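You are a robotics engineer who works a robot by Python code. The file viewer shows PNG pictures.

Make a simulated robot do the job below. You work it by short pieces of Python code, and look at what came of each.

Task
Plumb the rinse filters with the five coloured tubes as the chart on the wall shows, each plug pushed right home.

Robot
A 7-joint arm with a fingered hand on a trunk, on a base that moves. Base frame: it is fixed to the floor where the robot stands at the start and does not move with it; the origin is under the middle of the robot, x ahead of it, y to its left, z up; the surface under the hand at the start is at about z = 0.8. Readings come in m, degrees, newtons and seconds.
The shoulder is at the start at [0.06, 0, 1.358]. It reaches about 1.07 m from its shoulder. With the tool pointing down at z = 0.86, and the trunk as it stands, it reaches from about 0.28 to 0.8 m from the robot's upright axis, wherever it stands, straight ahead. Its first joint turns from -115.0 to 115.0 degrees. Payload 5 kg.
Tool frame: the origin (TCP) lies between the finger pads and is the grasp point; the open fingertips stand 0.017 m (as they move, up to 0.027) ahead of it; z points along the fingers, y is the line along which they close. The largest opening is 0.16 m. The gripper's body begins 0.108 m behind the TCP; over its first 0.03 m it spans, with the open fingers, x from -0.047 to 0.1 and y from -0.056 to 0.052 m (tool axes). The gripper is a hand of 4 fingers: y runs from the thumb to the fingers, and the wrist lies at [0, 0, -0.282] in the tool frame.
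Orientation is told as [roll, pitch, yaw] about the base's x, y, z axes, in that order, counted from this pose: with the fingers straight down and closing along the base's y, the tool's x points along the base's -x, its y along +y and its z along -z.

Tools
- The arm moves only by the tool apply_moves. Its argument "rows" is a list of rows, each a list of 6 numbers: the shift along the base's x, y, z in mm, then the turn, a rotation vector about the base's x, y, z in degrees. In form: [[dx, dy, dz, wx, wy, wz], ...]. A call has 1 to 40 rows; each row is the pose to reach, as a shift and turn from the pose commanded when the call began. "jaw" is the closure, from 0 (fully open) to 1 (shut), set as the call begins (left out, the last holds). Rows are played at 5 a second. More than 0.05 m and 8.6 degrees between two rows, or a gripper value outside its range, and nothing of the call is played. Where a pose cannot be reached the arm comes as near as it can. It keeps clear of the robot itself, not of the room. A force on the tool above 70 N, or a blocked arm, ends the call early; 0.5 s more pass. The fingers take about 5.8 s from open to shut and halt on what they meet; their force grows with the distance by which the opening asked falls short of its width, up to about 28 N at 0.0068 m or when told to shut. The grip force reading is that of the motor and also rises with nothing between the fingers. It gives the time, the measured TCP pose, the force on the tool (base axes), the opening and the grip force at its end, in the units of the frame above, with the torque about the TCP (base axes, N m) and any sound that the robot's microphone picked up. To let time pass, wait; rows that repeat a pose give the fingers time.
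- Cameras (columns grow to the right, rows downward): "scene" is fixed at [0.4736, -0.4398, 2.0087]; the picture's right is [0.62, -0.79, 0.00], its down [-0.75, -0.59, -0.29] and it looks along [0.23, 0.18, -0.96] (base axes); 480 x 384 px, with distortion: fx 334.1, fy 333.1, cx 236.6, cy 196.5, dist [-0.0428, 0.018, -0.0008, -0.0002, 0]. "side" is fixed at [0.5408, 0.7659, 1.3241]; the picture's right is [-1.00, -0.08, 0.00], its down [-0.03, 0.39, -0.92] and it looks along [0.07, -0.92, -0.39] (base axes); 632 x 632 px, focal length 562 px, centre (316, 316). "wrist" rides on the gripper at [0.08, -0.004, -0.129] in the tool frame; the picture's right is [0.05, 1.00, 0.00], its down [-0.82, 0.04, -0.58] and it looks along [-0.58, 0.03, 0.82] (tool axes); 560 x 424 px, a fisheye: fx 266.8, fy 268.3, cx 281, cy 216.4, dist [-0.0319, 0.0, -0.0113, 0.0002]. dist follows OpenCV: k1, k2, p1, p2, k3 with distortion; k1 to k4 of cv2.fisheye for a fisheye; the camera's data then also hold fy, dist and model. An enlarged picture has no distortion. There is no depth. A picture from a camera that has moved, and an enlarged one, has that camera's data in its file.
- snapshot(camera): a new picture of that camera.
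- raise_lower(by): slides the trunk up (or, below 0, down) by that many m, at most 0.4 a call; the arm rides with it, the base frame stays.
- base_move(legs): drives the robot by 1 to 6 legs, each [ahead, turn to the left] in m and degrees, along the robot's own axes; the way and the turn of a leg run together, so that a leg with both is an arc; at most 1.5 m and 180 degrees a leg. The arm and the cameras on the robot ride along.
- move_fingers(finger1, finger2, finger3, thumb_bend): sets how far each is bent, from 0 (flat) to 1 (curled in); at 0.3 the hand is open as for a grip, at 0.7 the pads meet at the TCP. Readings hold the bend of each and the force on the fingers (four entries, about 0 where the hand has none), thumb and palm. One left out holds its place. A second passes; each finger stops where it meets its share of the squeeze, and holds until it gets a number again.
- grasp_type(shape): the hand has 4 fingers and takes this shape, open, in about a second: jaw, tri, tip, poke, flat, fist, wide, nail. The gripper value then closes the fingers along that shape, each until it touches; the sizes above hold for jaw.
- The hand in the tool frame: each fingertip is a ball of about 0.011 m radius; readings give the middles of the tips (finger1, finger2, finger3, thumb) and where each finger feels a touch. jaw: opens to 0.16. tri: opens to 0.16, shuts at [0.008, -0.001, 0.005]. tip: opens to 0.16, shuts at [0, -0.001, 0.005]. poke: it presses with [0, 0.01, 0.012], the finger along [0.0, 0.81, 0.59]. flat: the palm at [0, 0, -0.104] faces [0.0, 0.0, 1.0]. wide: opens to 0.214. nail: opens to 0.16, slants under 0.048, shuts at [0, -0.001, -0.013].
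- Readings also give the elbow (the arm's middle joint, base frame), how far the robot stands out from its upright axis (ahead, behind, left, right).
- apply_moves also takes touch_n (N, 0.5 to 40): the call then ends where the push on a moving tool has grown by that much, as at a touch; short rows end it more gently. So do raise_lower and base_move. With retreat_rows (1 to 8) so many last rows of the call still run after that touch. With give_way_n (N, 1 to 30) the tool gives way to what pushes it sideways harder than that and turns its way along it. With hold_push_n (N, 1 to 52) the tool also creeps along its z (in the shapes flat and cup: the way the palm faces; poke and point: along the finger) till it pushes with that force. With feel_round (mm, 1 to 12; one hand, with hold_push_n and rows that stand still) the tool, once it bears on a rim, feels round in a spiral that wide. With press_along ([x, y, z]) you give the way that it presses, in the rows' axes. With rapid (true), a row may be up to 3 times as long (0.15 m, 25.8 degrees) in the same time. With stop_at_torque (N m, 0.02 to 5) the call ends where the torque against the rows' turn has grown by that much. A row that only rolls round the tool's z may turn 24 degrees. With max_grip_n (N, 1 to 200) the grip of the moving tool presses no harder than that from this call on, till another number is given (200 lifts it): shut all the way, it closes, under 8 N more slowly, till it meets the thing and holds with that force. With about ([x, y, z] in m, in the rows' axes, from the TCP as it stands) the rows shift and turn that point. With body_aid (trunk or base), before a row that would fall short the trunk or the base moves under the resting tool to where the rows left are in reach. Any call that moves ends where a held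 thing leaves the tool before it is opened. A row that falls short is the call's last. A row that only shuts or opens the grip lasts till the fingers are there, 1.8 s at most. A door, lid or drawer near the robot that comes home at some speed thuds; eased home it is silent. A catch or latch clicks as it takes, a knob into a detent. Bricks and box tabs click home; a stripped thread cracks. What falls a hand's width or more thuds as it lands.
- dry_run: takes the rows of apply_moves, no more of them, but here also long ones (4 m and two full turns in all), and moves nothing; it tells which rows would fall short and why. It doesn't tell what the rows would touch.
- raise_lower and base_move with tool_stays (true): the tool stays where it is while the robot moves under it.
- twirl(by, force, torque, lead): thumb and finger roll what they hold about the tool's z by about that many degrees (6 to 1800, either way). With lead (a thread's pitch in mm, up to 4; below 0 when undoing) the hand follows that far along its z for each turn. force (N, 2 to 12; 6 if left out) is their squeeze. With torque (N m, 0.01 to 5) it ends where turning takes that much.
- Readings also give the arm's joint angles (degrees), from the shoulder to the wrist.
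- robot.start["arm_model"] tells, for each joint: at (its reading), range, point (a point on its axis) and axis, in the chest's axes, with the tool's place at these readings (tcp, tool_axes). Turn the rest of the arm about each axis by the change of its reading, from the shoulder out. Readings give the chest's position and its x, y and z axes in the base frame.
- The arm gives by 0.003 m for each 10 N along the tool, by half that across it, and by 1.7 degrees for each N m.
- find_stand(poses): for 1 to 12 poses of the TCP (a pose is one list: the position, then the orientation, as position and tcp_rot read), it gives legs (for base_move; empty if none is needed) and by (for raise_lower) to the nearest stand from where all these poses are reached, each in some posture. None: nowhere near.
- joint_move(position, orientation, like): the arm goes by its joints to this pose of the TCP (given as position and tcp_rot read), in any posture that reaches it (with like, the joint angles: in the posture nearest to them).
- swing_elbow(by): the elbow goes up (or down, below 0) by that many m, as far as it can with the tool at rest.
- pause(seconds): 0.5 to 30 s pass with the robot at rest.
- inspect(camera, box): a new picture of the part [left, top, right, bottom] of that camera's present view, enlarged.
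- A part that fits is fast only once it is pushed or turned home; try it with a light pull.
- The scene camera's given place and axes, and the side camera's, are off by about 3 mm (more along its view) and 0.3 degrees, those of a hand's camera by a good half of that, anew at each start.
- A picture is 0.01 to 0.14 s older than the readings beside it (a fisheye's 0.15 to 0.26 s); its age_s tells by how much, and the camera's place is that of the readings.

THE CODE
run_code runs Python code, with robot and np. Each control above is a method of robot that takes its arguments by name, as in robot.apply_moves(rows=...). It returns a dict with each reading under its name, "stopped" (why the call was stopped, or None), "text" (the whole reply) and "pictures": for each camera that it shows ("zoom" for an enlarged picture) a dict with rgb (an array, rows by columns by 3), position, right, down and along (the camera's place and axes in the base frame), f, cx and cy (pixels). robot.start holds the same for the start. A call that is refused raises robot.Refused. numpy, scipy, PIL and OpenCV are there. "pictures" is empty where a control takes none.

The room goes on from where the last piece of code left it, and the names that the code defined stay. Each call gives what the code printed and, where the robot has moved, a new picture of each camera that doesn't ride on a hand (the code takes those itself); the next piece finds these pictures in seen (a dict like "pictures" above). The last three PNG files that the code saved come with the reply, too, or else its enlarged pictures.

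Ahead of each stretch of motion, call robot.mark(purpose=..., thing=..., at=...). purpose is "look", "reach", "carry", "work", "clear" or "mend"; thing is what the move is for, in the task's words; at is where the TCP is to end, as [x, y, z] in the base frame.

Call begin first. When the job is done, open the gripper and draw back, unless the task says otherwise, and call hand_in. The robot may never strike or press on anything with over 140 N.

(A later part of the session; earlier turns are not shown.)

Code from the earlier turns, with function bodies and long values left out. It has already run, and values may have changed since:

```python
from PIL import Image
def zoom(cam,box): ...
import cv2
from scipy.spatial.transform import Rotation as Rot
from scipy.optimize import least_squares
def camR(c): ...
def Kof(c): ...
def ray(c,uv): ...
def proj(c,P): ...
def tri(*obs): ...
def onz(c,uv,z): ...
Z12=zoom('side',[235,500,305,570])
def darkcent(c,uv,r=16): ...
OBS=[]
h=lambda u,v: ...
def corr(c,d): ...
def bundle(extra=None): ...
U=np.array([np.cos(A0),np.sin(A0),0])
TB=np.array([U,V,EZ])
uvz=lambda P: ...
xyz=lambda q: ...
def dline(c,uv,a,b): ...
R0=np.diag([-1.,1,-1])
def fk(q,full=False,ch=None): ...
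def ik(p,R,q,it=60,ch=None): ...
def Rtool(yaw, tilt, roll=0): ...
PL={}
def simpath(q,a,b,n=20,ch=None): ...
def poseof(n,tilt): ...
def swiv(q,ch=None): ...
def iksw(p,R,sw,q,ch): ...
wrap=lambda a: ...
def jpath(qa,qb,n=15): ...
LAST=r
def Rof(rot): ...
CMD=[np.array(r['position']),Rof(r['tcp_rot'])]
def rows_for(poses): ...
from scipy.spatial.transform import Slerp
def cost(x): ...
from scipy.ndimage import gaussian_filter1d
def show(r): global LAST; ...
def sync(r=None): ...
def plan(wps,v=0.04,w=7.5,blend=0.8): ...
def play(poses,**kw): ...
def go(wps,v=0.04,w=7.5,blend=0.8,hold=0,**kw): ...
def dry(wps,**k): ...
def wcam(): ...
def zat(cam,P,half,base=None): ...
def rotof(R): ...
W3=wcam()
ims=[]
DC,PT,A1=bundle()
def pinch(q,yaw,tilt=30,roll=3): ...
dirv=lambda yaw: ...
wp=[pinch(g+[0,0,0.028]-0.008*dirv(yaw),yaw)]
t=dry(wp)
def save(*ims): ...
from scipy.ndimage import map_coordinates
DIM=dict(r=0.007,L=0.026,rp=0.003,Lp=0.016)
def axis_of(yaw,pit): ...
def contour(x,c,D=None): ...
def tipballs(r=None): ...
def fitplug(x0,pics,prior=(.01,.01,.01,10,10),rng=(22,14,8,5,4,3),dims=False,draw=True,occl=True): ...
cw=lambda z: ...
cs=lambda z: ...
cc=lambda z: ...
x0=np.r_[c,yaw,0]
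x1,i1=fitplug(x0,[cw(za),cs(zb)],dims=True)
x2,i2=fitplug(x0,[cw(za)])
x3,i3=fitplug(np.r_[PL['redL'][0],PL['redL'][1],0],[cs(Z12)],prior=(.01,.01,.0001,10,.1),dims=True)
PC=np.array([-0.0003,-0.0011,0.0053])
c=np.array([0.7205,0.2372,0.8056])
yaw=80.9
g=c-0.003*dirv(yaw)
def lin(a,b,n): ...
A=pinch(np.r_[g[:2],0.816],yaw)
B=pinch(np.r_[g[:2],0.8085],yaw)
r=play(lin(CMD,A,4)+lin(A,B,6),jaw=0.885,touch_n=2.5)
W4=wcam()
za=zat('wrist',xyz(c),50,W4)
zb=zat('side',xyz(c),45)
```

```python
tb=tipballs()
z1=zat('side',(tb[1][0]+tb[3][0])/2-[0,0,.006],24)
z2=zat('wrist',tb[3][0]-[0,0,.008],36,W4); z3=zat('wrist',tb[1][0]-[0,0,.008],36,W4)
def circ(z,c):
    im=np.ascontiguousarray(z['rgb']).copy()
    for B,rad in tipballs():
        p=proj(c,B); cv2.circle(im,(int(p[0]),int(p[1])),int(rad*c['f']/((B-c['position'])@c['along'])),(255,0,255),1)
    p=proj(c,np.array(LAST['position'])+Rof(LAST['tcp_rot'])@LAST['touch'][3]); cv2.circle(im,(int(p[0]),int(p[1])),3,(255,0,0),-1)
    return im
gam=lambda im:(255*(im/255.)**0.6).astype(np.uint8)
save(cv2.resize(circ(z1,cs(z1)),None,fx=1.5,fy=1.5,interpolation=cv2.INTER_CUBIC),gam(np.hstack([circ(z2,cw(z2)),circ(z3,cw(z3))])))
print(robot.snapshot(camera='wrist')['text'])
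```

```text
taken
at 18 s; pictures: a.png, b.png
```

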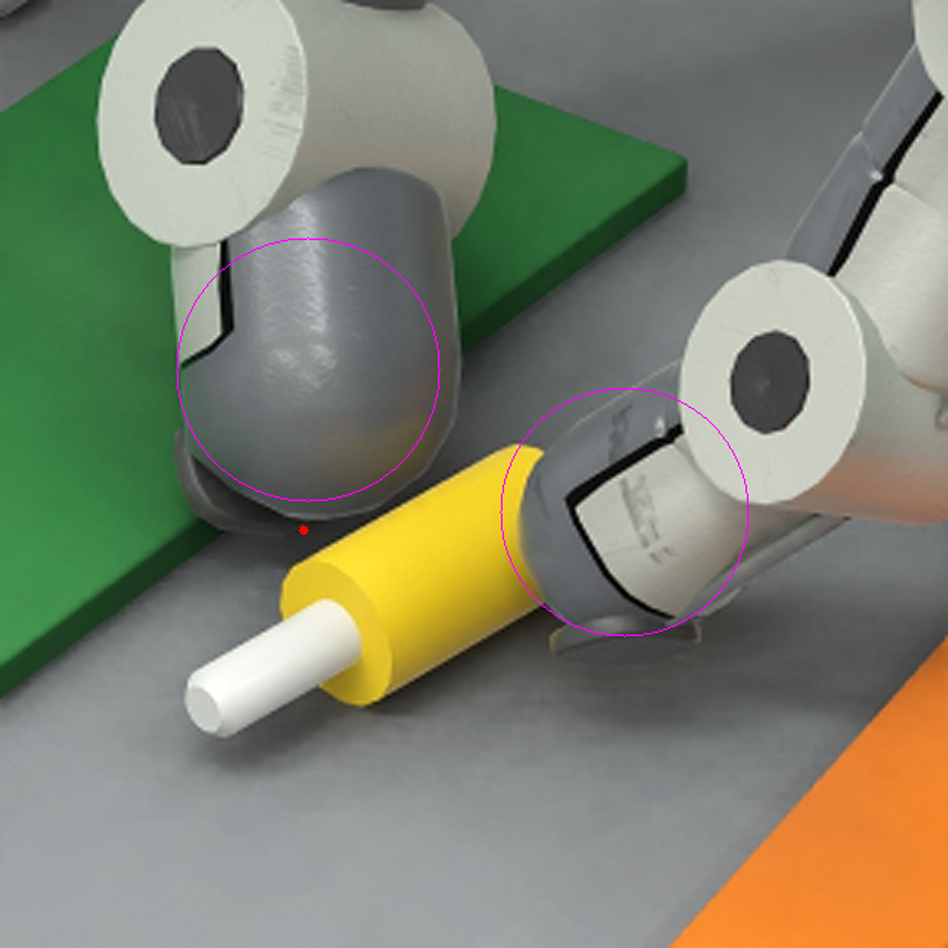

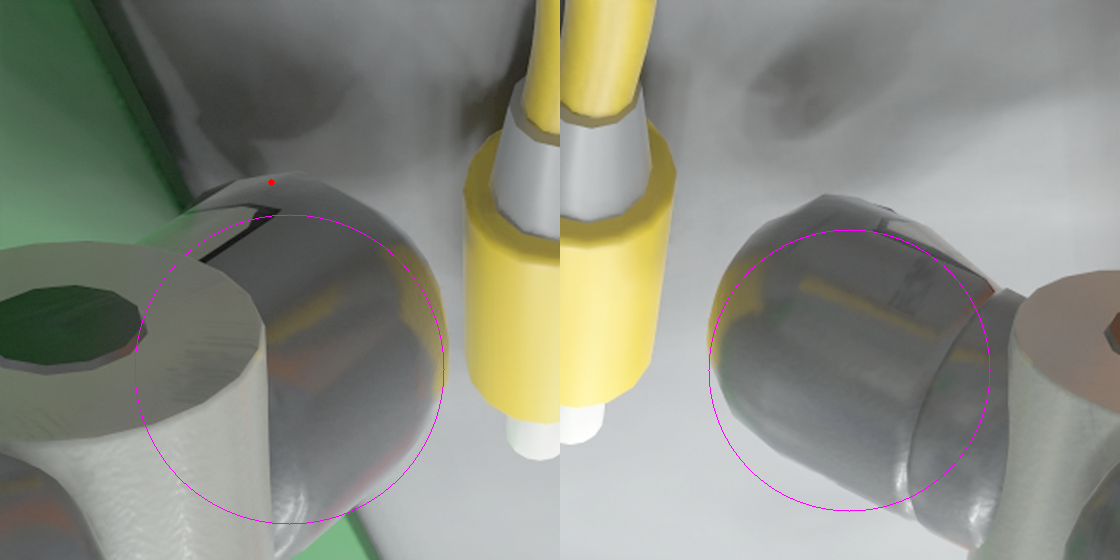

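```python
sync()
def pinch_now(r=None):
    r=r or LAST; return uvz(np.array(r['position'])+Rof(r['tcp_rot'])@PC)
def ytr(R):
    e=Rot.from_matrix(TB@R@R0.T).as_euler('ZXY',degrees=True); return np.array([e[0],-e[2],e[1]])
print(pinch_now(),ytr(CMD[1]))
B=pinch([0.7200,0.2338,pinch_now()[2]-0.0008],81.2,30,0.3)
r=play([B]*4,jaw=1.0,max_grip_n=12)
print([uvz(b) for b,_ in tipballs()]); print(r['torque'])
W4=wcam(); za=zat('wrist',xyz(c),47,W4); zb=zat('side',xyz(c),35)
save(za,zb)
```

```text
[0.7196 0.2334 0.8176] [81.0133 30.0412  2.8575]
t 19.2 stop None tcp [0.7191 0.2308 0.8235] rot [0.6, -30.1, 56.9] F [ 1.  -0.3  3. ] w 0.0046 g 4.9 ff [0.0, 3.0, 0.1, 0.1, 3.4, 0.1]
   q [-10.3, 99.8, -58.3, 61.2, -42.5, -84.7, -7.4] tips [0.0002 0.0092 0.0042] [ 0.0003 -0.0131  0.0026] chest 1.3594 {'mean force': [-0.1, 0.06, 0.95], 'touch': [None, [0.0035, 0.0031, 0.0098], None, [0.0029, -0.0047, 0.0099]], "joints allow a turn about the tool's z of": [190.0, -130.0]}
[array([0.5981, 0.218 , 0.8173]), array([0.7102, 0.234 , 0.8198]), array([0.6059, 0.2693, 0.8474]), array([0.7322, 0.2299, 0.821 ])]
[0.0, -0.01, -0.01]
at 19 s; pictures: scene, side, a.png, b.png
```

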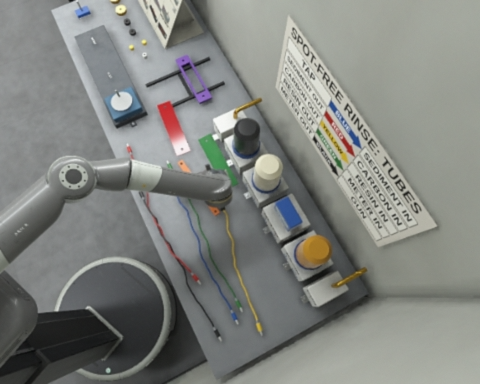

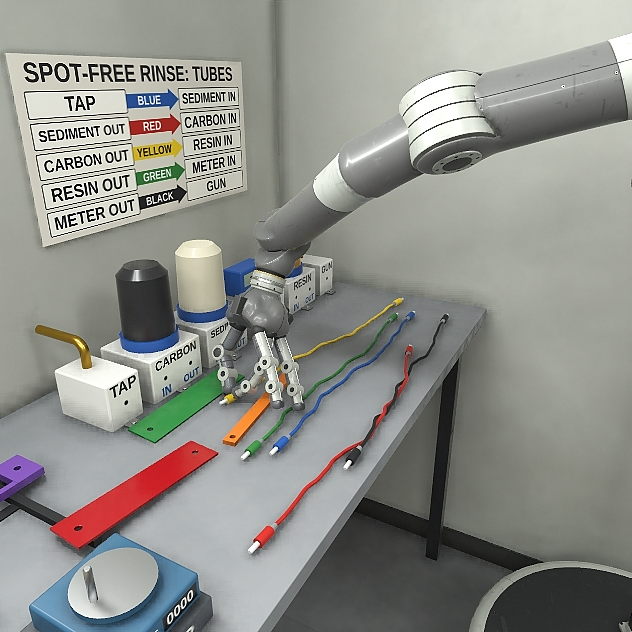

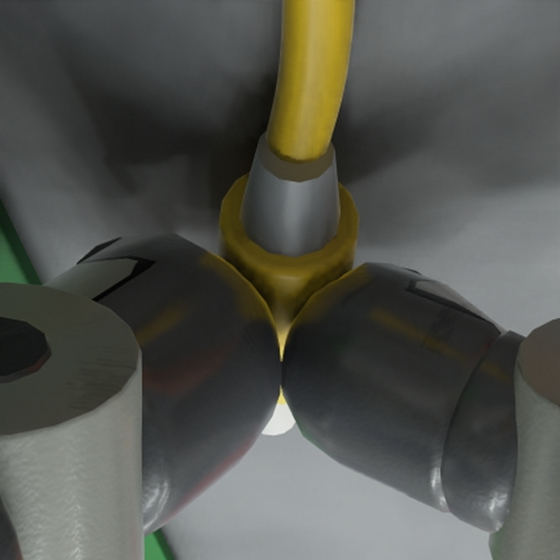

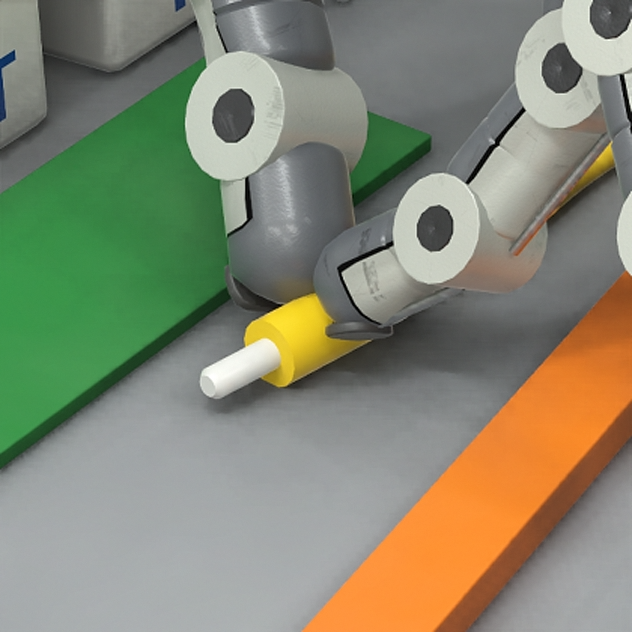

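```python
robot.mark(purpose='mend',thing='left plug of the yellow tube',at=xyz(c).tolist())
r=go([pinch([0.700,0.225,0.848],81,25,3)],v=0.015,blend=.5)
r=show(robot.grasp_type(shape='nail')); print(r['fingertips'],r['bend'])
B=pinch([0.719,0.228,0.828],81,20,4)
r=play(lin(CMD,B,20),jaw=0.85,touch_n=3); print(r['fingertips'],r['bend'])
print([uvz(b) for b,_ in tipballs()])
W4=wcam(); tb=tipballs(); mid=(tb[1][0]+tb[3][0])/2
za=zat('wrist',mid,70,W4); zb=zat('side',mid,35)
save(za,zb)
```

```text
t 20.4 stop stopped in row 4: the held thing left the tool; the commanded pose is now the measured one tcp [0.7014 0.2231 0.8519] rot [3.0, -25.6, 55.5] F [ 0.9 -0.   0.6] w 0.0 g 9.2 ff [0.0, 0.1, 0.0, 0.1, 0.0, 0.0]
   q [-14.0, 95.9, -59.8, 67.7, -46.8, -87.1, -4.1] tips [0.0002 0.0079 0.0051] [-0.0003 -0.0125  0.0043] chest 1.3593 {"joints allow a turn about the tool's z of": [180.0, -160.0], 'stopped in row 4': 'the held thing left the tool; the commanded pose is now the measured one'}
t 21.2 stop None tcp [0.7016 0.2233 0.8518] rot [3.0, -25.6, 55.6] F [-0.4  0.6 -0.1] w 0.1597 g 0.0 ff [0.0, 0.0, 0.0, 0.0, 0.0, 0.1]
   q [-13.9, 96.0, -59.8, 67.4, -46.9, -87.2, -4.0] tips [-0.0005  0.0847  0.0086] [ 0.0007 -0.086   0.0072] chest 1.3593 {}
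[[0.0311, 0.123, -0.0127], [-0.0005, 0.0847, 0.0086], [-0.0307, 0.1234, -0.014], [0.0007, -0.086, 0.0072]] [0.02, 0.32, 0.03, 0.32]
t 25.6 stop None tcp [0.7181 0.2277 0.8324] rot [4.4, -20.0, 55.3] F [-0.2 -0.3  0.2] w 0.0235 g 0.0 ff [0.0, 0.0, 0.0, 0.0, 0.0, 0.0]
   q [-11.7, 99.5, -62.6, 56.7, -52.9, -84.8, 5.0] tips [-0.0004  0.022  -0.0114] [ 0.0001 -0.0252 -0.0143] chest 1.3593 {"joints allow a turn about the tool's z of": [170.0, -180.0]}
[[0.0295, 0.1249, -0.015], [-0.0004, 0.022, -0.0114], [-0.0297, 0.1231, -0.0138], [0.0001, -0.0252, -0.0143]] [0.01, 0.7, 0.02, 0.54]
[array([0.5902, 0.2145, 0.8454]), array([0.6966, 0.2275, 0.8448]), array([0.602 , 0.2694, 0.8644]), array([0.7431, 0.2187, 0.8439])]
at 26 s; pictures: scene, side, a.png, b.png
```

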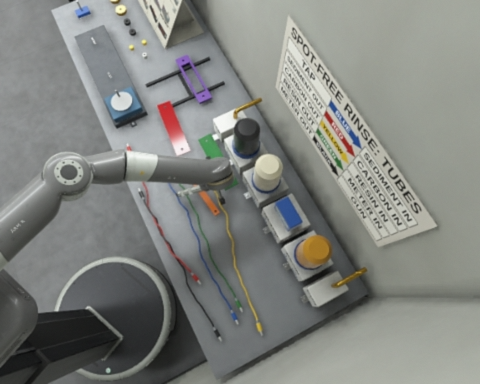

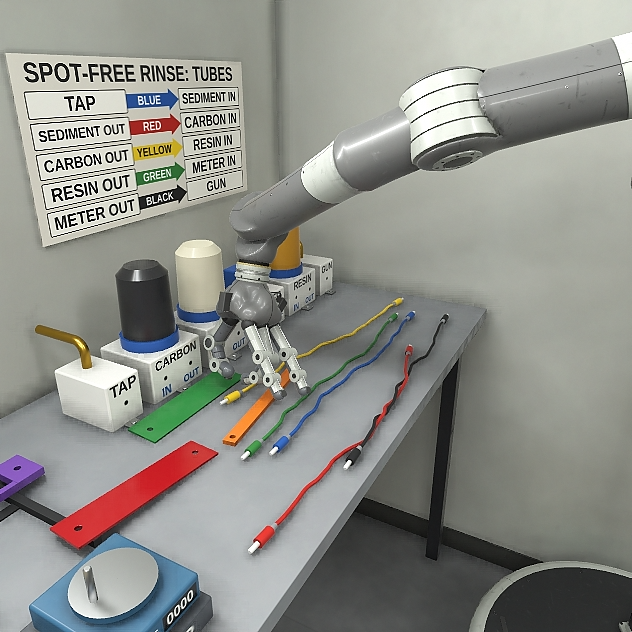

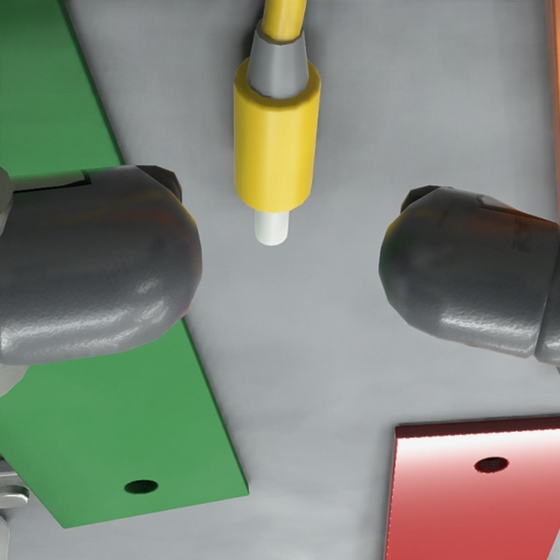

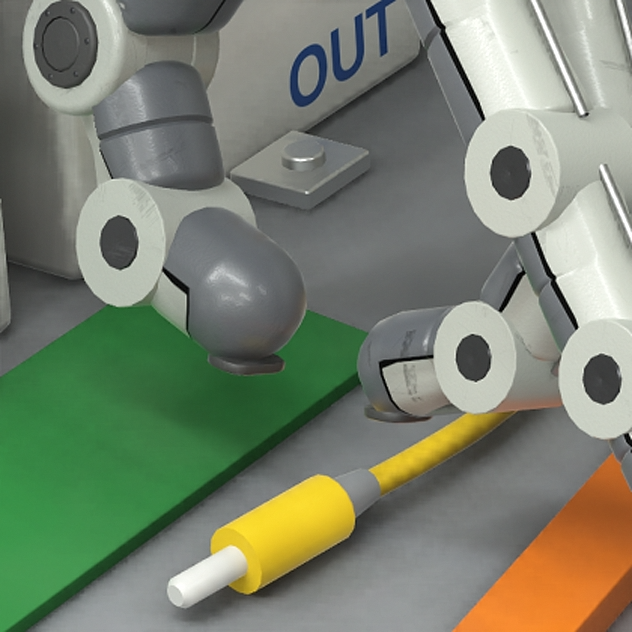

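```python
Rn=Rof(LAST['tcp_rot']); pn=np.array(LAST['position'])
def ontool(c,uv,x):
    o,d=ray(c,uv); o=Rn.T@(o-pn); d=Rn.T@d; return o+d*(x-o[0])/d[0]
print('thumb DIP',ontool(cs(zb),(119,241),-.0135),'PIP',ontool(cs(zb),(62,45),-.015),'ball',ontool(cs(zb),(247,299),0))
print('f2 DIP',ontool(cs(zb),(473,358),-.0125),'ball',ontool(cs(zb),(408,364),0))
print('f3 DIP',ontool(cs(zb),(602,378),-.0425),'PIP',ontool(cs(zb),(511,175),-.044))
z1=zat('side',mid,22)
z2=zat('wrist',tb[3][0]-[0,0,.003],40,W4); z3=zat('wrist',tb[1][0]-[0,0,.003],40,W4)
def circ(z,c):
    im=np.ascontiguousarray(z['rgb']).copy()
    for B,rad in tipballs():
        p=proj(c,B); cv2.circle(im,(int(p[0]),int(p[1])),int(rad*c['f']/((B-c['position'])@c['along'])),(255,0,255),1)
    return im
save(gam(cv2.resize(circ(z1,cs(z1)),None,fx=1.5,fy=1.5,interpolation=cv2.INTER_CUBIC)),gam(np.hstack([circ(z2,cw(z2)),circ(z3,cw(z3))])),cv2.resize(W4['rgb'],None,fx=2,fy=2))
zp_=zat('wrist',xyz(c),47,W4); x1,i1=fitplug(np.r_[c,81,0],[cw(zp_)]); x2,i2=fitplug(x1,[cw(zp_),cs(zb)])
```

```text
thumb DIP [-0.0135 -0.0443 -0.0213] PIP [-0.015  -0.0664 -0.0561] ball [ 0.     -0.0208 -0.0144]
f2 DIP [-0.0125  0.0509 -0.0205] ball [ 0.      0.0237 -0.012 ]
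f3 DIP [-0.0425  0.1078 -0.0323] PIP [-0.044   0.0813 -0.0627]
plug [ 0.7219  0.2368  0.8052 80.8824  0.4186] rms px 0.50 
plug [ 0.722   0.2379  0.8045 80.8898  0.1192] rms px 0.37
at 26 s; pictures: a.png, b.png, c.png
```

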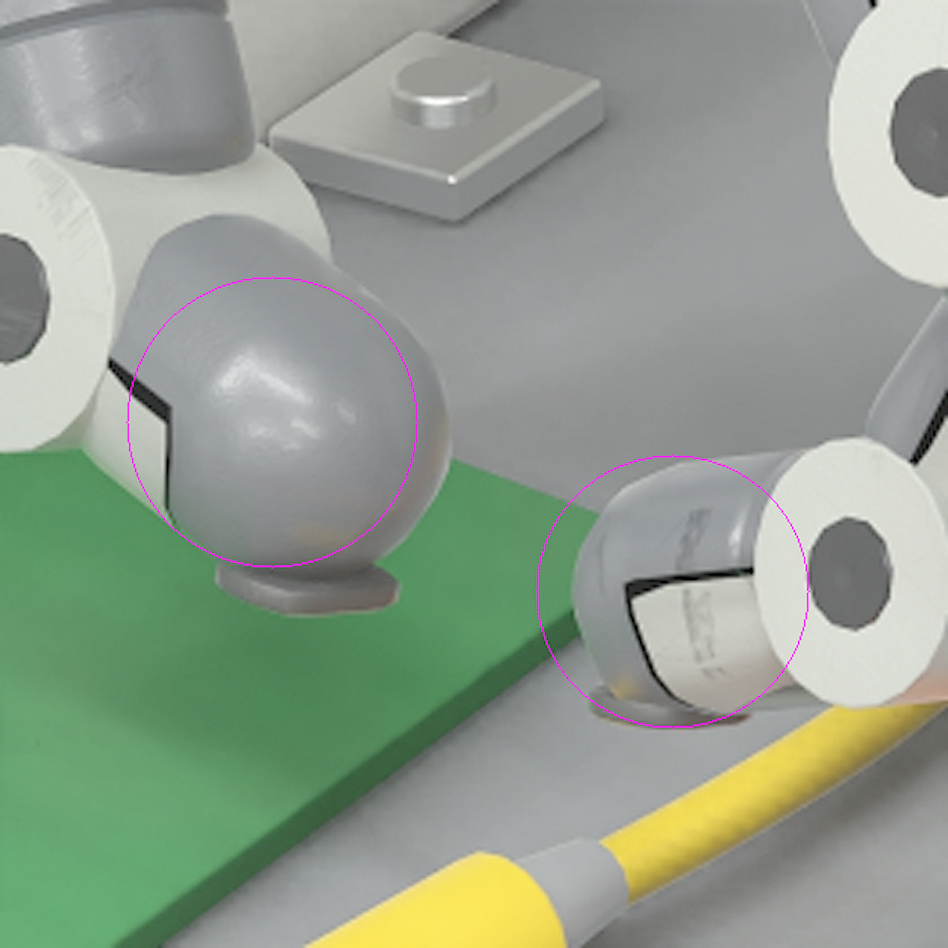

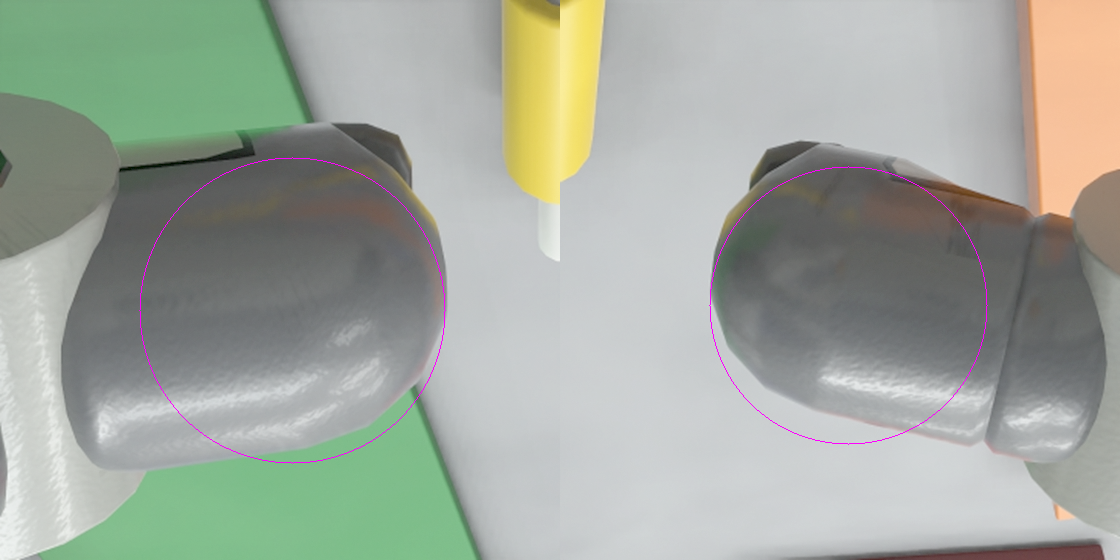

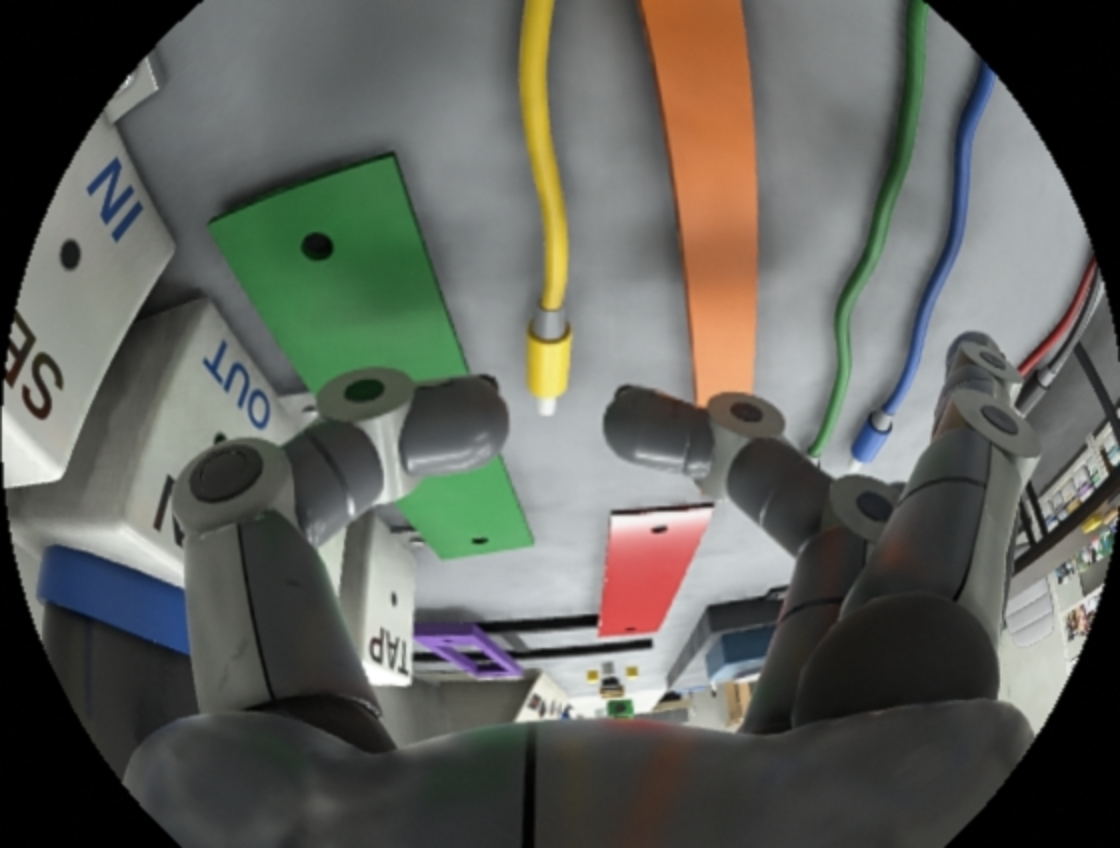

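```python
PC=np.array([0.0013,-0.0011,-0.0118])
robot.mark(purpose='reach',thing='left plug of the yellow tube',at=xyz(c).tolist())
c=np.array([0.7217,0.2371,0.8052]); yaw=80.9; g=c-0.008*dirv(yaw)
A=pinch(np.r_[g[:2],0.820],yaw,22,4.5); B=pinch(np.r_[g[:2],0.810],yaw,22,4.5)
r=play(lin(CMD,A,4)+lin(A,B,6),jaw=0.865,touch_n=2.5)
print([uvz(b) for b,_ in tipballs()]); print(r['torque'],pinch_now(),ytr(CMD[1]))
def touches(r=None):
    r=r or LAST
    return [None if t is None else uvz(np.array(r['position'])+Rof(r['tcp_rot'])@t) for t in r.get('touch',[])]
print(touches())
W4=wcam(); za=zat('wrist',xyz(c),55,W4); zb=zat('side',xyz(c),40)
x1,i1=fitplug(np.r_[c,81,0],[cw(za)])
save(za,zb)
```

```text
t 28.1 stop stopped in row 9: the force on the tool changed by as much as was asked; the commanded pose now lies on the row's line, as far along as the tool got tcp [0.7196 0.2352 0.8032] rot [4.9, -21.8, 54.6] F [-0.6 -0.7  1.6] w 0.0206 g 0.0 ff [0.0, 0.0, 0.0, 0.0, 2.1, 0.0]
   q [-9.1, 102.5, -61.3, 51.2, -52.4, -82.5, 5.6] tips [ 0.0007  0.0207 -0.012 ] [ 0.0001 -0.0231 -0.0137] chest 1.3593 {'touch': [None, None, None, [0.0037, -0.0303, -0.0038]], "joints allow a turn about the tool's z of": [170.0, -170.0], 'stopped in row 9': "the force on the tool changed by as much as was asked; the commanded pose now lies on the row's line, as far along as the tool got"}
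[array([0.5924, 0.2228, 0.815 ]), array([0.6993, 0.2333, 0.8157]), array([0.6042, 0.2783, 0.8349]), array([0.7425, 0.2262, 0.814 ])]
[-0.09, -0.03, -0.01] [0.7206 0.2293 0.8135] [80.6855 21.8724  4.5488]
[None, None, None, array([0.7488, 0.2255, 0.8029])]
plug [ 0.7205  0.2375  0.805  80.9759  0.2613] rms px 0.32
at 28 s; pictures: scene, side, a.png, b.png
```

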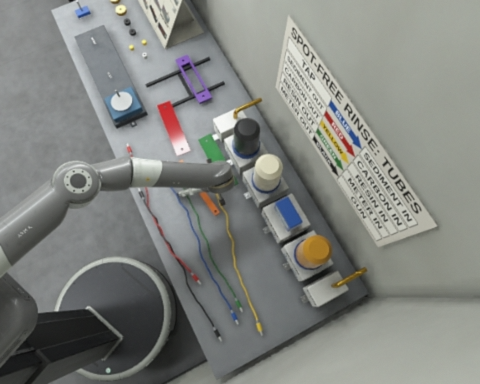

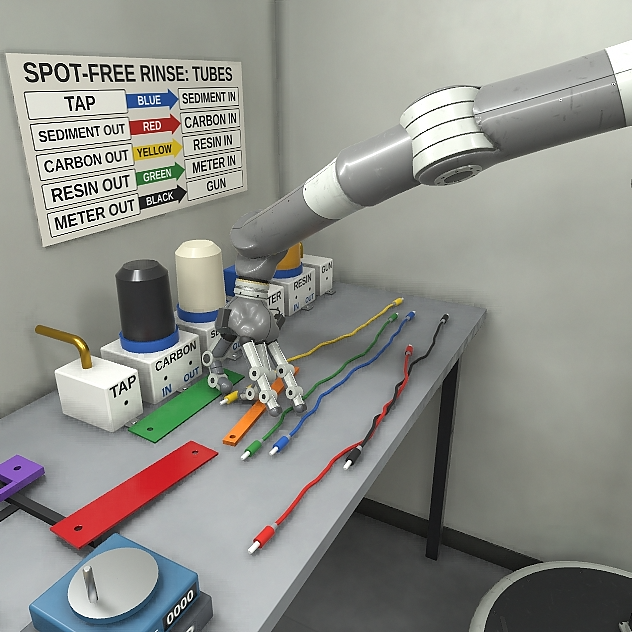

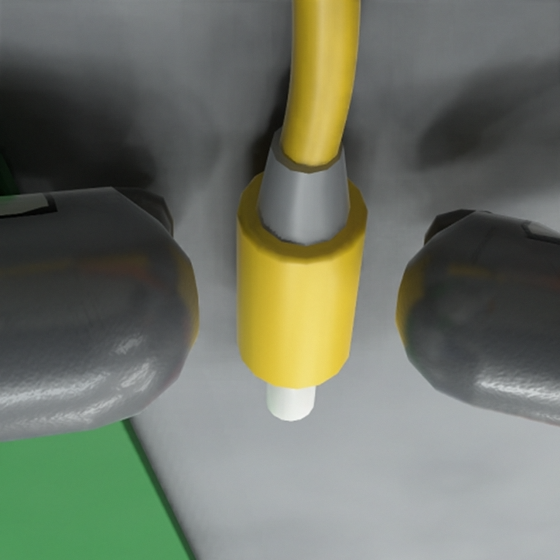

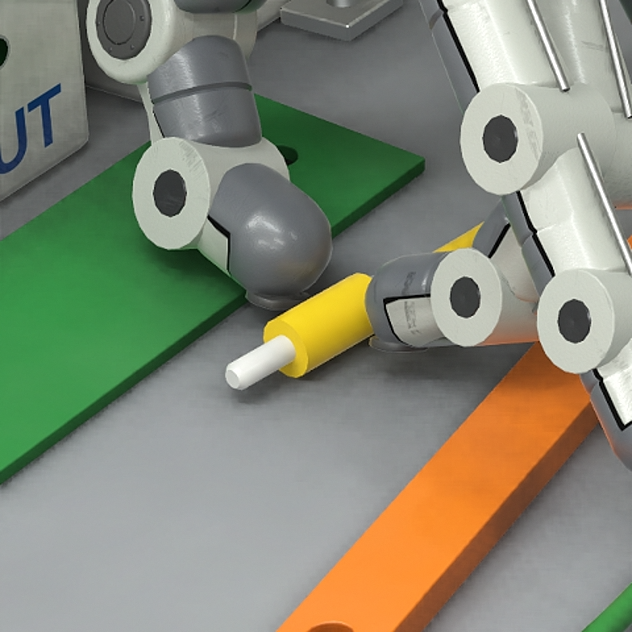

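```python
sync()
B=pinch([0.7196,0.2297,pinch_now()[2]],80.9,20,3.3)
r=play([B]*5,jaw=1.0,max_grip_n=5,hold_push_n=3.5,press_along=[0,0,-1]); sync()
print([uvz(b) for b,_ in tipballs()]); print(r['torque'],pinch_now(),ytr(CMD[1])); print(touches())
W4=wcam(); za=zat('wrist',xyz(c),47,W4); zb=zat('side',xyz(c),30)
x1,i1=fitplug(x1,[cw(za)]); x2,i2=fitplug(x1,[cs(zb)],prior=(.002,.002,.002,3,10))
save(za,zb,np.hstack([i1,i2]))
```

```text
t 29.6 stop None tcp [0.7188 0.235  0.8037] rot [3.6, -20.1, 55.6] F [-1.7  0.4  2.5] w 0.0054 g 5.3 ff [2.9, 4.5, 0.0, 0.0, 4.5, 0.0]
   q [-10.8, 102.5, -62.3, 52.4, -53.1, -81.4, 5.3] tips [-0.0001  0.0137 -0.0113] [ 0.0002 -0.0169 -0.0154] chest 1.3594 {'mean force': [-0.15, 0.29, 0.98], 'touch': [[0.0332, 0.1164, -0.0012], [-0.002, 0.0046, -0.0046], None, [-0.0031, -0.008, -0.0038]], "joints allow a turn about the tool's z of": [170.0, -160.0]}
[array([0.5973, 0.2213, 0.8086]), array([0.7053, 0.2333, 0.8151]), array([0.6138, 0.2793, 0.8257]), array([0.7355, 0.2269, 0.8171])]
[0.11, 0.31, -0.02] [0.7197 0.2295 0.8142] [81.1005 20.1366  3.3805]
[array([0.5985, 0.2219, 0.8003]), array([0.7146, 0.236 , 0.809 ]), None, array([0.7272, 0.2353, 0.8079])]
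plug [ 0.7224  0.237   0.8048 80.4107  0.0593] rms px 0.27 
plug [ 0.7215  0.2356  0.8053 80.7885  0.4033] rms px 0.29
at 30 s; pictures: scene, side, a.png, b.png, c.png
```

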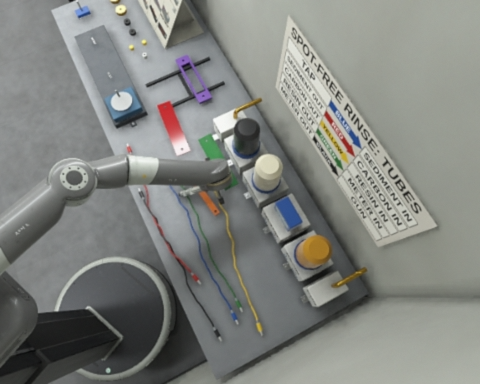

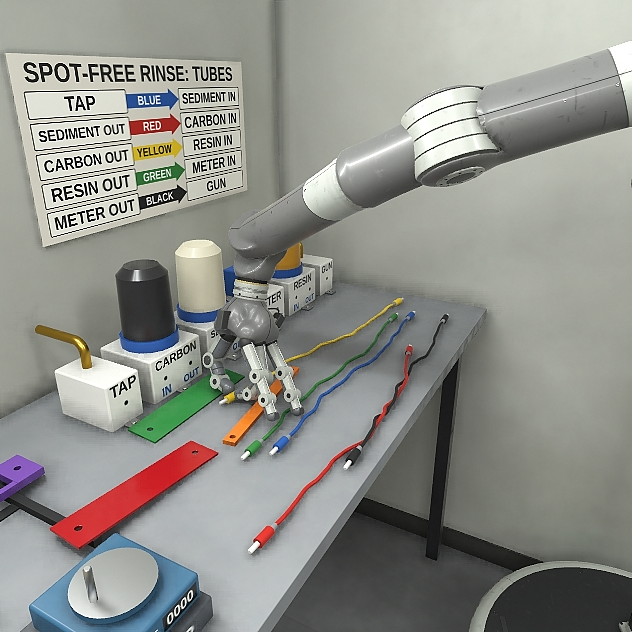

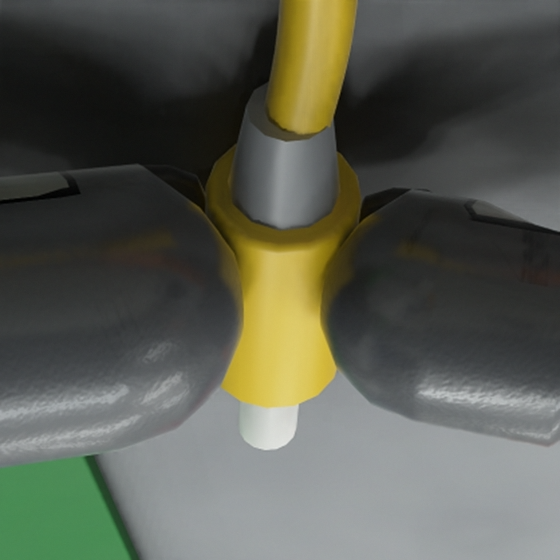

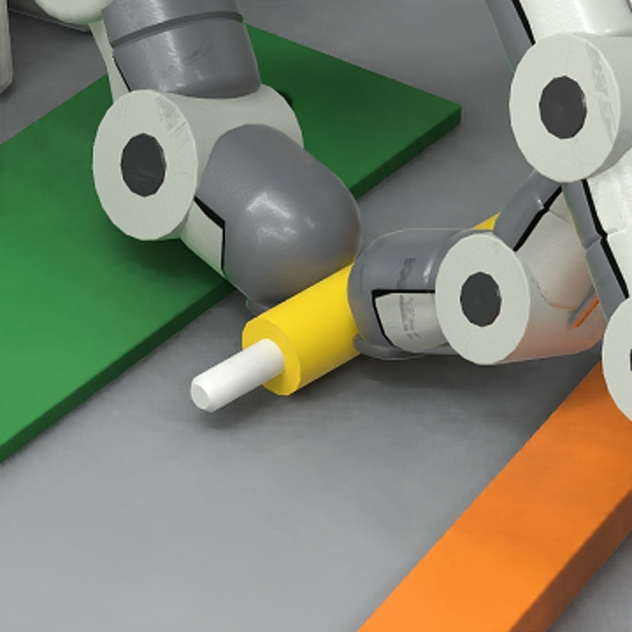

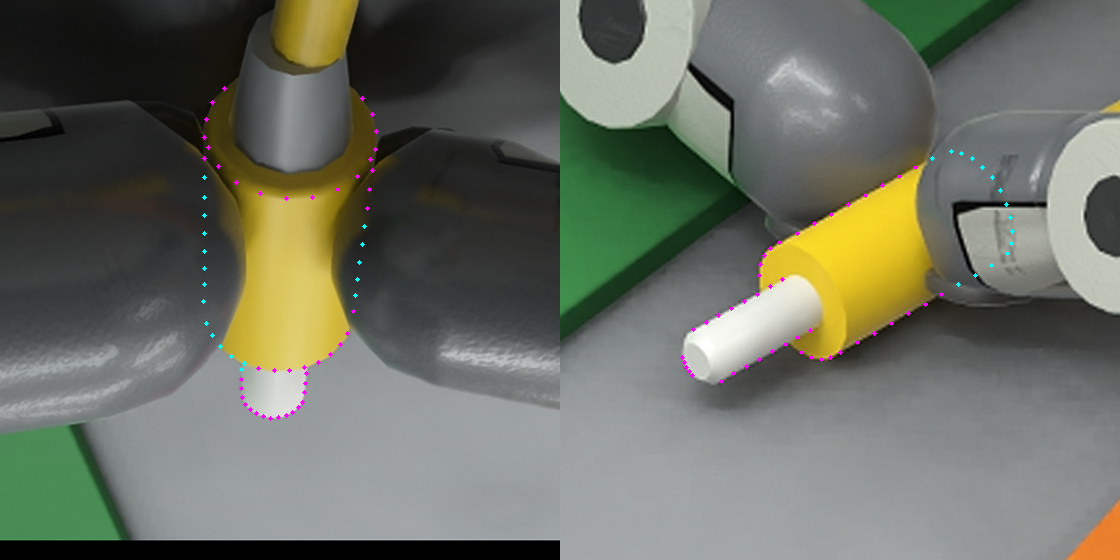

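```python
print(LAST['text'])
save(cv2.resize(W4['rgb'],None,fx=2,fy=2),zat('side',xyz([0.66,0.24,0.84]),70))
```

```text
clock: 29.6
position: [0.7519, -0.0811, 0.8037]
tcp_rot: [3.6, -20.1, 55.6]
wrist_force: [-1.4, 1.1, 2.5]
mean force: [-0.15, 0.29, 0.98]
torque: [0.11, 0.31, -0.02]
width: 0.0054
gripper_force: 5.3
shape: nail
bend: [0.08, 0.73, 0.12, 0.59]
finger forces: [2.9, 4.5, 0.0, 0.0, 4.5, 0.0]
fingertips: [[0.0311, 0.118, -0.0092], [-0.0001, 0.0137, -0.0113], [-0.0311, 0.1117, -0.005], [0.0002, -0.0169, -0.0154]]
touch: [[0.0332, 0.1164, -0.0012], [-0.002, 0.0046, -0.0046], -, [-0.0031, -0.008, -0.0038]]
joint angles: [-10.8, 102.5, -62.3, 52.4, -53.1, -81.4, 5.3]
elbow: [0.4333, 0.0359, 1.2592]
joints allow a turn about the tool's z of: [170.0, -160.0]
trunk travel left (down, up): [-0.968, 0.022]
robot x, y, heading: [-0.0007, 0.0017, -0.1]
stands out: [0.825, 0.302, 0.345, 0.345]
chest position: [0.0001, -0.0002, 1.3594]
chest axes: [[1.0, 0.0, 0.0001], [0.0, 1.0, 0.0], [-0.0001, 0.0, 1.0]]
at 30 s; pictures: a.png, b.png
```

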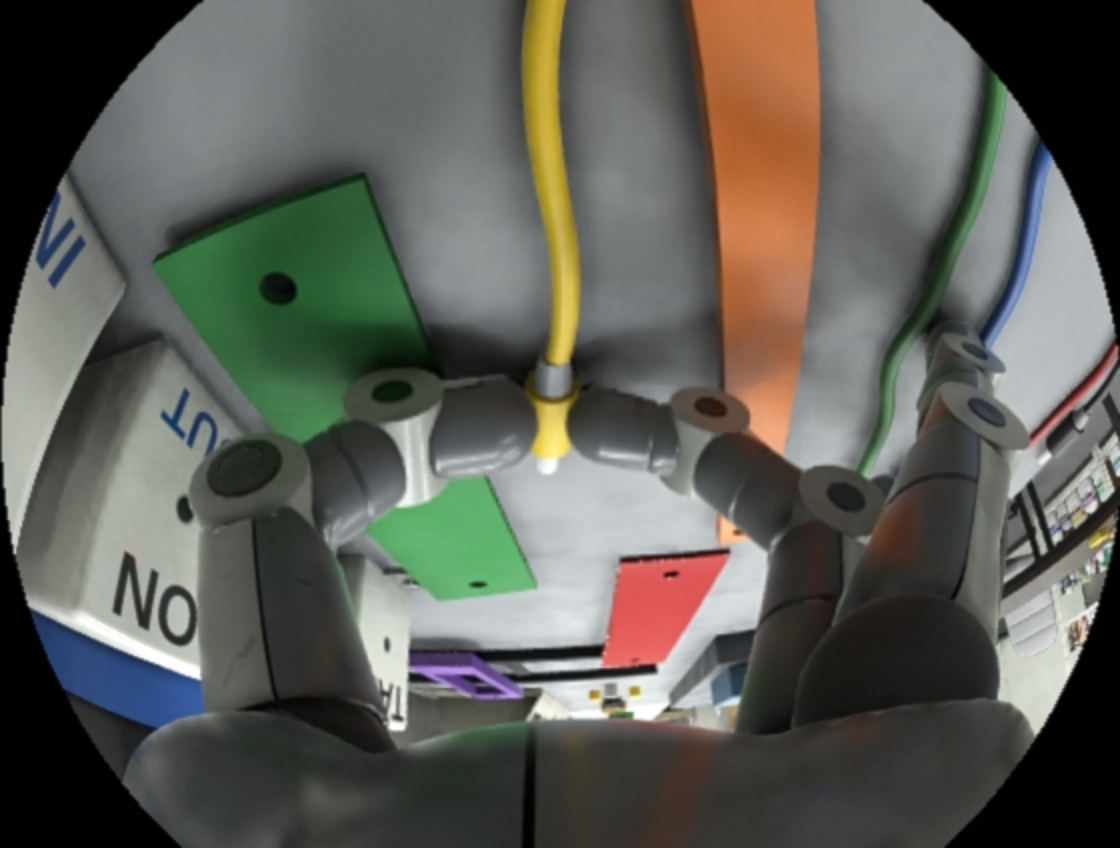

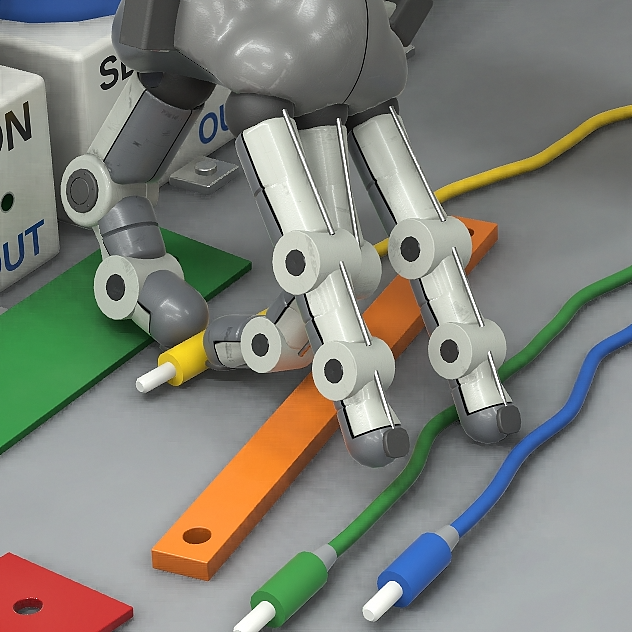

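```python
robot.mark(purpose='mend',thing='left plug of the yellow tube',at=xyz(c).tolist())
B=pinch([0.7185,0.2299,0.8125],80.9,20,7)
r=play(lin(CMD,B,2)+[B],jaw=0.885); print(r['fingertips'],r['bend'],pinch_now(),touches())
r=play([B]*5,jaw=1.0,max_grip_n=5,hold_push_n=5,press_along=[0,0,-1]); sync()
print(r['fingertips'],r['bend'])
print([uvz(b) for b,_ in tipballs()]); print(r['torque'],pinch_now(),ytr(CMD[1])); print(touches())
W4=wcam(); za=zat('wrist',xyz(c),47,W4); zb=zat('side',xyz(c),30)
x1,i1=fitplug(x1,[cw(za)]); x2,i2=fitplug(x1,[cs(zb)],prior=(.002,.002,.002,3,10))
save(za,zb)
```

```text
t 30.8 stop None tcp [0.7186 0.2357 0.8039] rot [6.7, -19.9, 54.3] F [-4.3 -0.6  6.6] w 0.0168 g 0.0 ff [0.0, 0.0, 0.0, 0.1, 6.4, 0.0]
   q [-8.1, 103.0, -61.9, 47.6, -55.0, -83.8, 9.9] tips [ 0.0006  0.0198 -0.0108] [-0.0004 -0.0215 -0.0149] chest 1.3592 {'touch': [None, None, None, [0.0043, -0.0487, -0.0091]], "joints allow a turn about the tool's z of": [160.0, -190.0]}
[[0.0304, 0.1215, -0.0115], [0.0006, 0.0198, -0.0108], [-0.0302, 0.1197, -0.0113], [-0.0004, -0.0215, -0.0149]] [0.03, 0.71, 0.05, 0.55] [0.72   0.2301 0.8144] [None, None, None, array([0.766 , 0.2208, 0.8056])]
t 33.2 stop None tcp [0.7185 0.2357 0.8031] rot [7.1, -19.8, 54.2] F [-1.8 -0.2  5.9] w 0.0051 g 4.8 ff [0.5, 5.9, 0.1, 0.1, 9.4, 0.1]
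   q [-7.6, 103.0, -61.9, 46.7, -55.4, -84.1, 10.6] tips [-0.0004  0.0124 -0.0117] [-0.0002 -0.0171 -0.0136] chest 1.3591 {'mean force': [-1.61, 0.17, 5.23], 'touch': [[0.0344, 0.1096, 0.0055], [-0.0019, 0.0045, -0.0041], None, [-0.003, -0.0089, -0.0043]], "joints allow a turn about the tool's z of": [160.0, -190.0]}
[[0.03, 0.11, -0.0036], [-0.0004, 0.0124, -0.0117], [-0.0298, 0.103, 0.0005], [-0.0002, -0.0171, -0.0136]] [0.13, 0.73, 0.2, 0.58]
[array([0.6052, 0.2241, 0.8091]), array([0.7071, 0.2338, 0.8156]), array([0.6231, 0.2795, 0.8247]), array([0.7361, 0.2283, 0.8139])]
[-0.06, -0.06, -0.02] [0.72   0.2301 0.8135] [80.8779 19.941   6.6783]
[array([0.6043, 0.2232, 0.7991]), array([0.7147, 0.2367, 0.8081]), None, array([0.7281, 0.2355, 0.8071])]
plug [ 0.7214  0.2366  0.8057 83.5673  1.4281] rms px 0.45 
plug [ 0.7207  0.2361  0.8054 81.614   0.7219] rms px 0.25
at 33 s; pictures: scene, side, a.png, b.png
```

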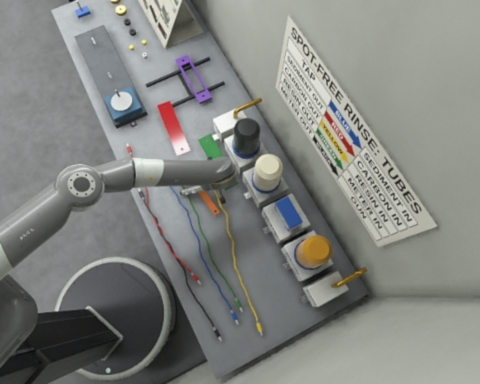

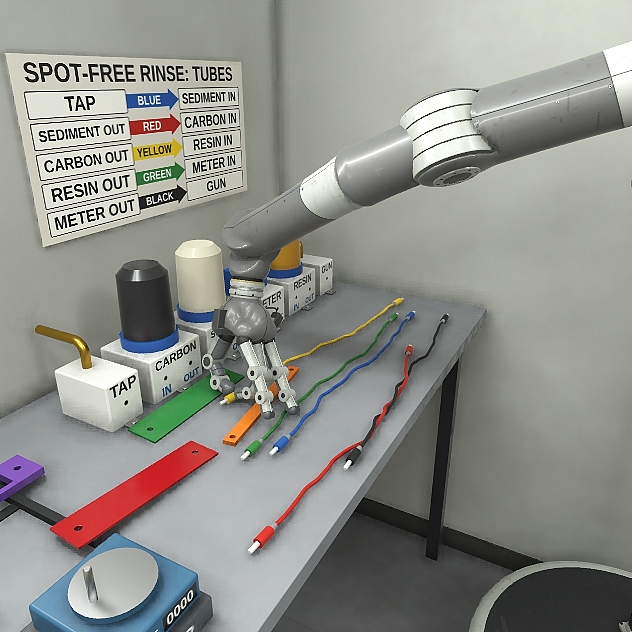

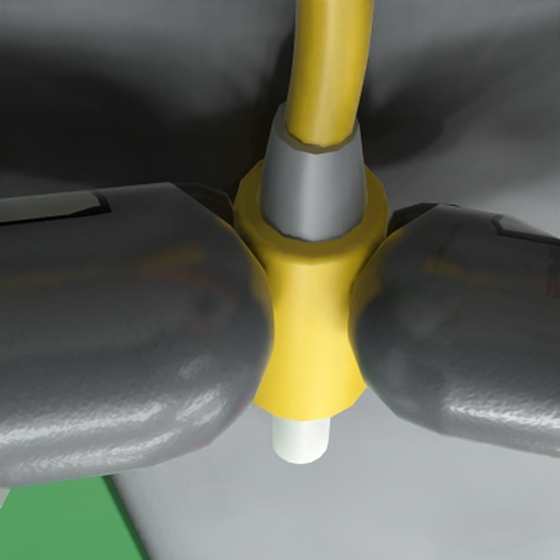

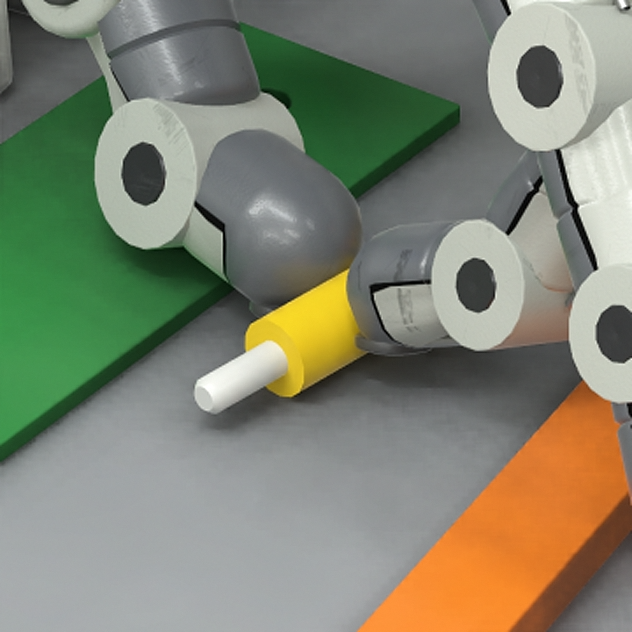

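```python
robot.mark(purpose='carry',thing='yellow tube plug to CARBON OUT',at=(PT['Cout']-0.04*U).tolist())
B=(CMD[0]+[0,0,0.016],CMD[1])
r=play(lin(CMD,B,3)+[B],max_grip_n=10)
print(r['fingertips'],r['bend'])
print([uvz(b) for b,_ in tipballs()]); print(r['torque'],pinch_now(),ytr(CMD[1])); print(touches())
x0=x1+[0,0,.014,0,0]
W4=wcam(); za=zat('wrist',xyz(x0[:3]),47,W4); zb=zat('side',xyz(x0[:3]),30)
x1,i1=fitplug(x0,[cw(za)]); x2,i2=fitplug(x1,[cs(zb)],prior=(.002,.002,.002,3,10))
save(za,zb,np.hstack([i1,i2]))
```

```text
t 34.3 stop None tcp [0.7187 0.2358 0.8167] rot [7.2, -19.9, 54.2] F [-0.5  0.1 -0.3] w 0.0038 g 3.9 ff [0.1, 4.4, 0.0, 0.0, 4.4, 0.1]
   q [-8.5, 101.4, -61.6, 49.2, -55.5, -85.1, 10.1] tips [ 0.0001  0.0119 -0.0108] [ 0.0001 -0.0174 -0.0133] chest 1.3591 {'touch': [None, [-0.0007, 0.004, -0.0014], None, [-0.0007, -0.0088, -0.0016]], "joints allow a turn about the tool's z of": [160.0, -190.0]}
[[0.0302, 0.1051, -0.0009], [0.0001, 0.0119, -0.0108], [-0.0295, 0.1012, 0.0013], [0.0001, -0.0174, -0.0133]] [0.17, 0.74, 0.22, 0.59]
[array([0.61  , 0.2242, 0.8196]), array([0.7076, 0.2338, 0.8281]), array([0.6249, 0.2793, 0.8375]), array([0.7364, 0.2283, 0.827 ])]
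[0.02, -0.02, -0.01] [0.7202 0.2303 0.8271] [80.8779 19.941   6.6783]
[None, array([0.715 , 0.2366, 0.8187]), None, array([0.7275, 0.2345, 0.8174])]
plug [ 0.7219  0.2399  0.8173 80.3158  5.4856] rms px 0.33 
plug [ 0.7201  0.2382  0.8179 80.7432  6.167 ] rms px 0.36
at 34 s; pictures: scene, side, a.png, b.png, c.png
```

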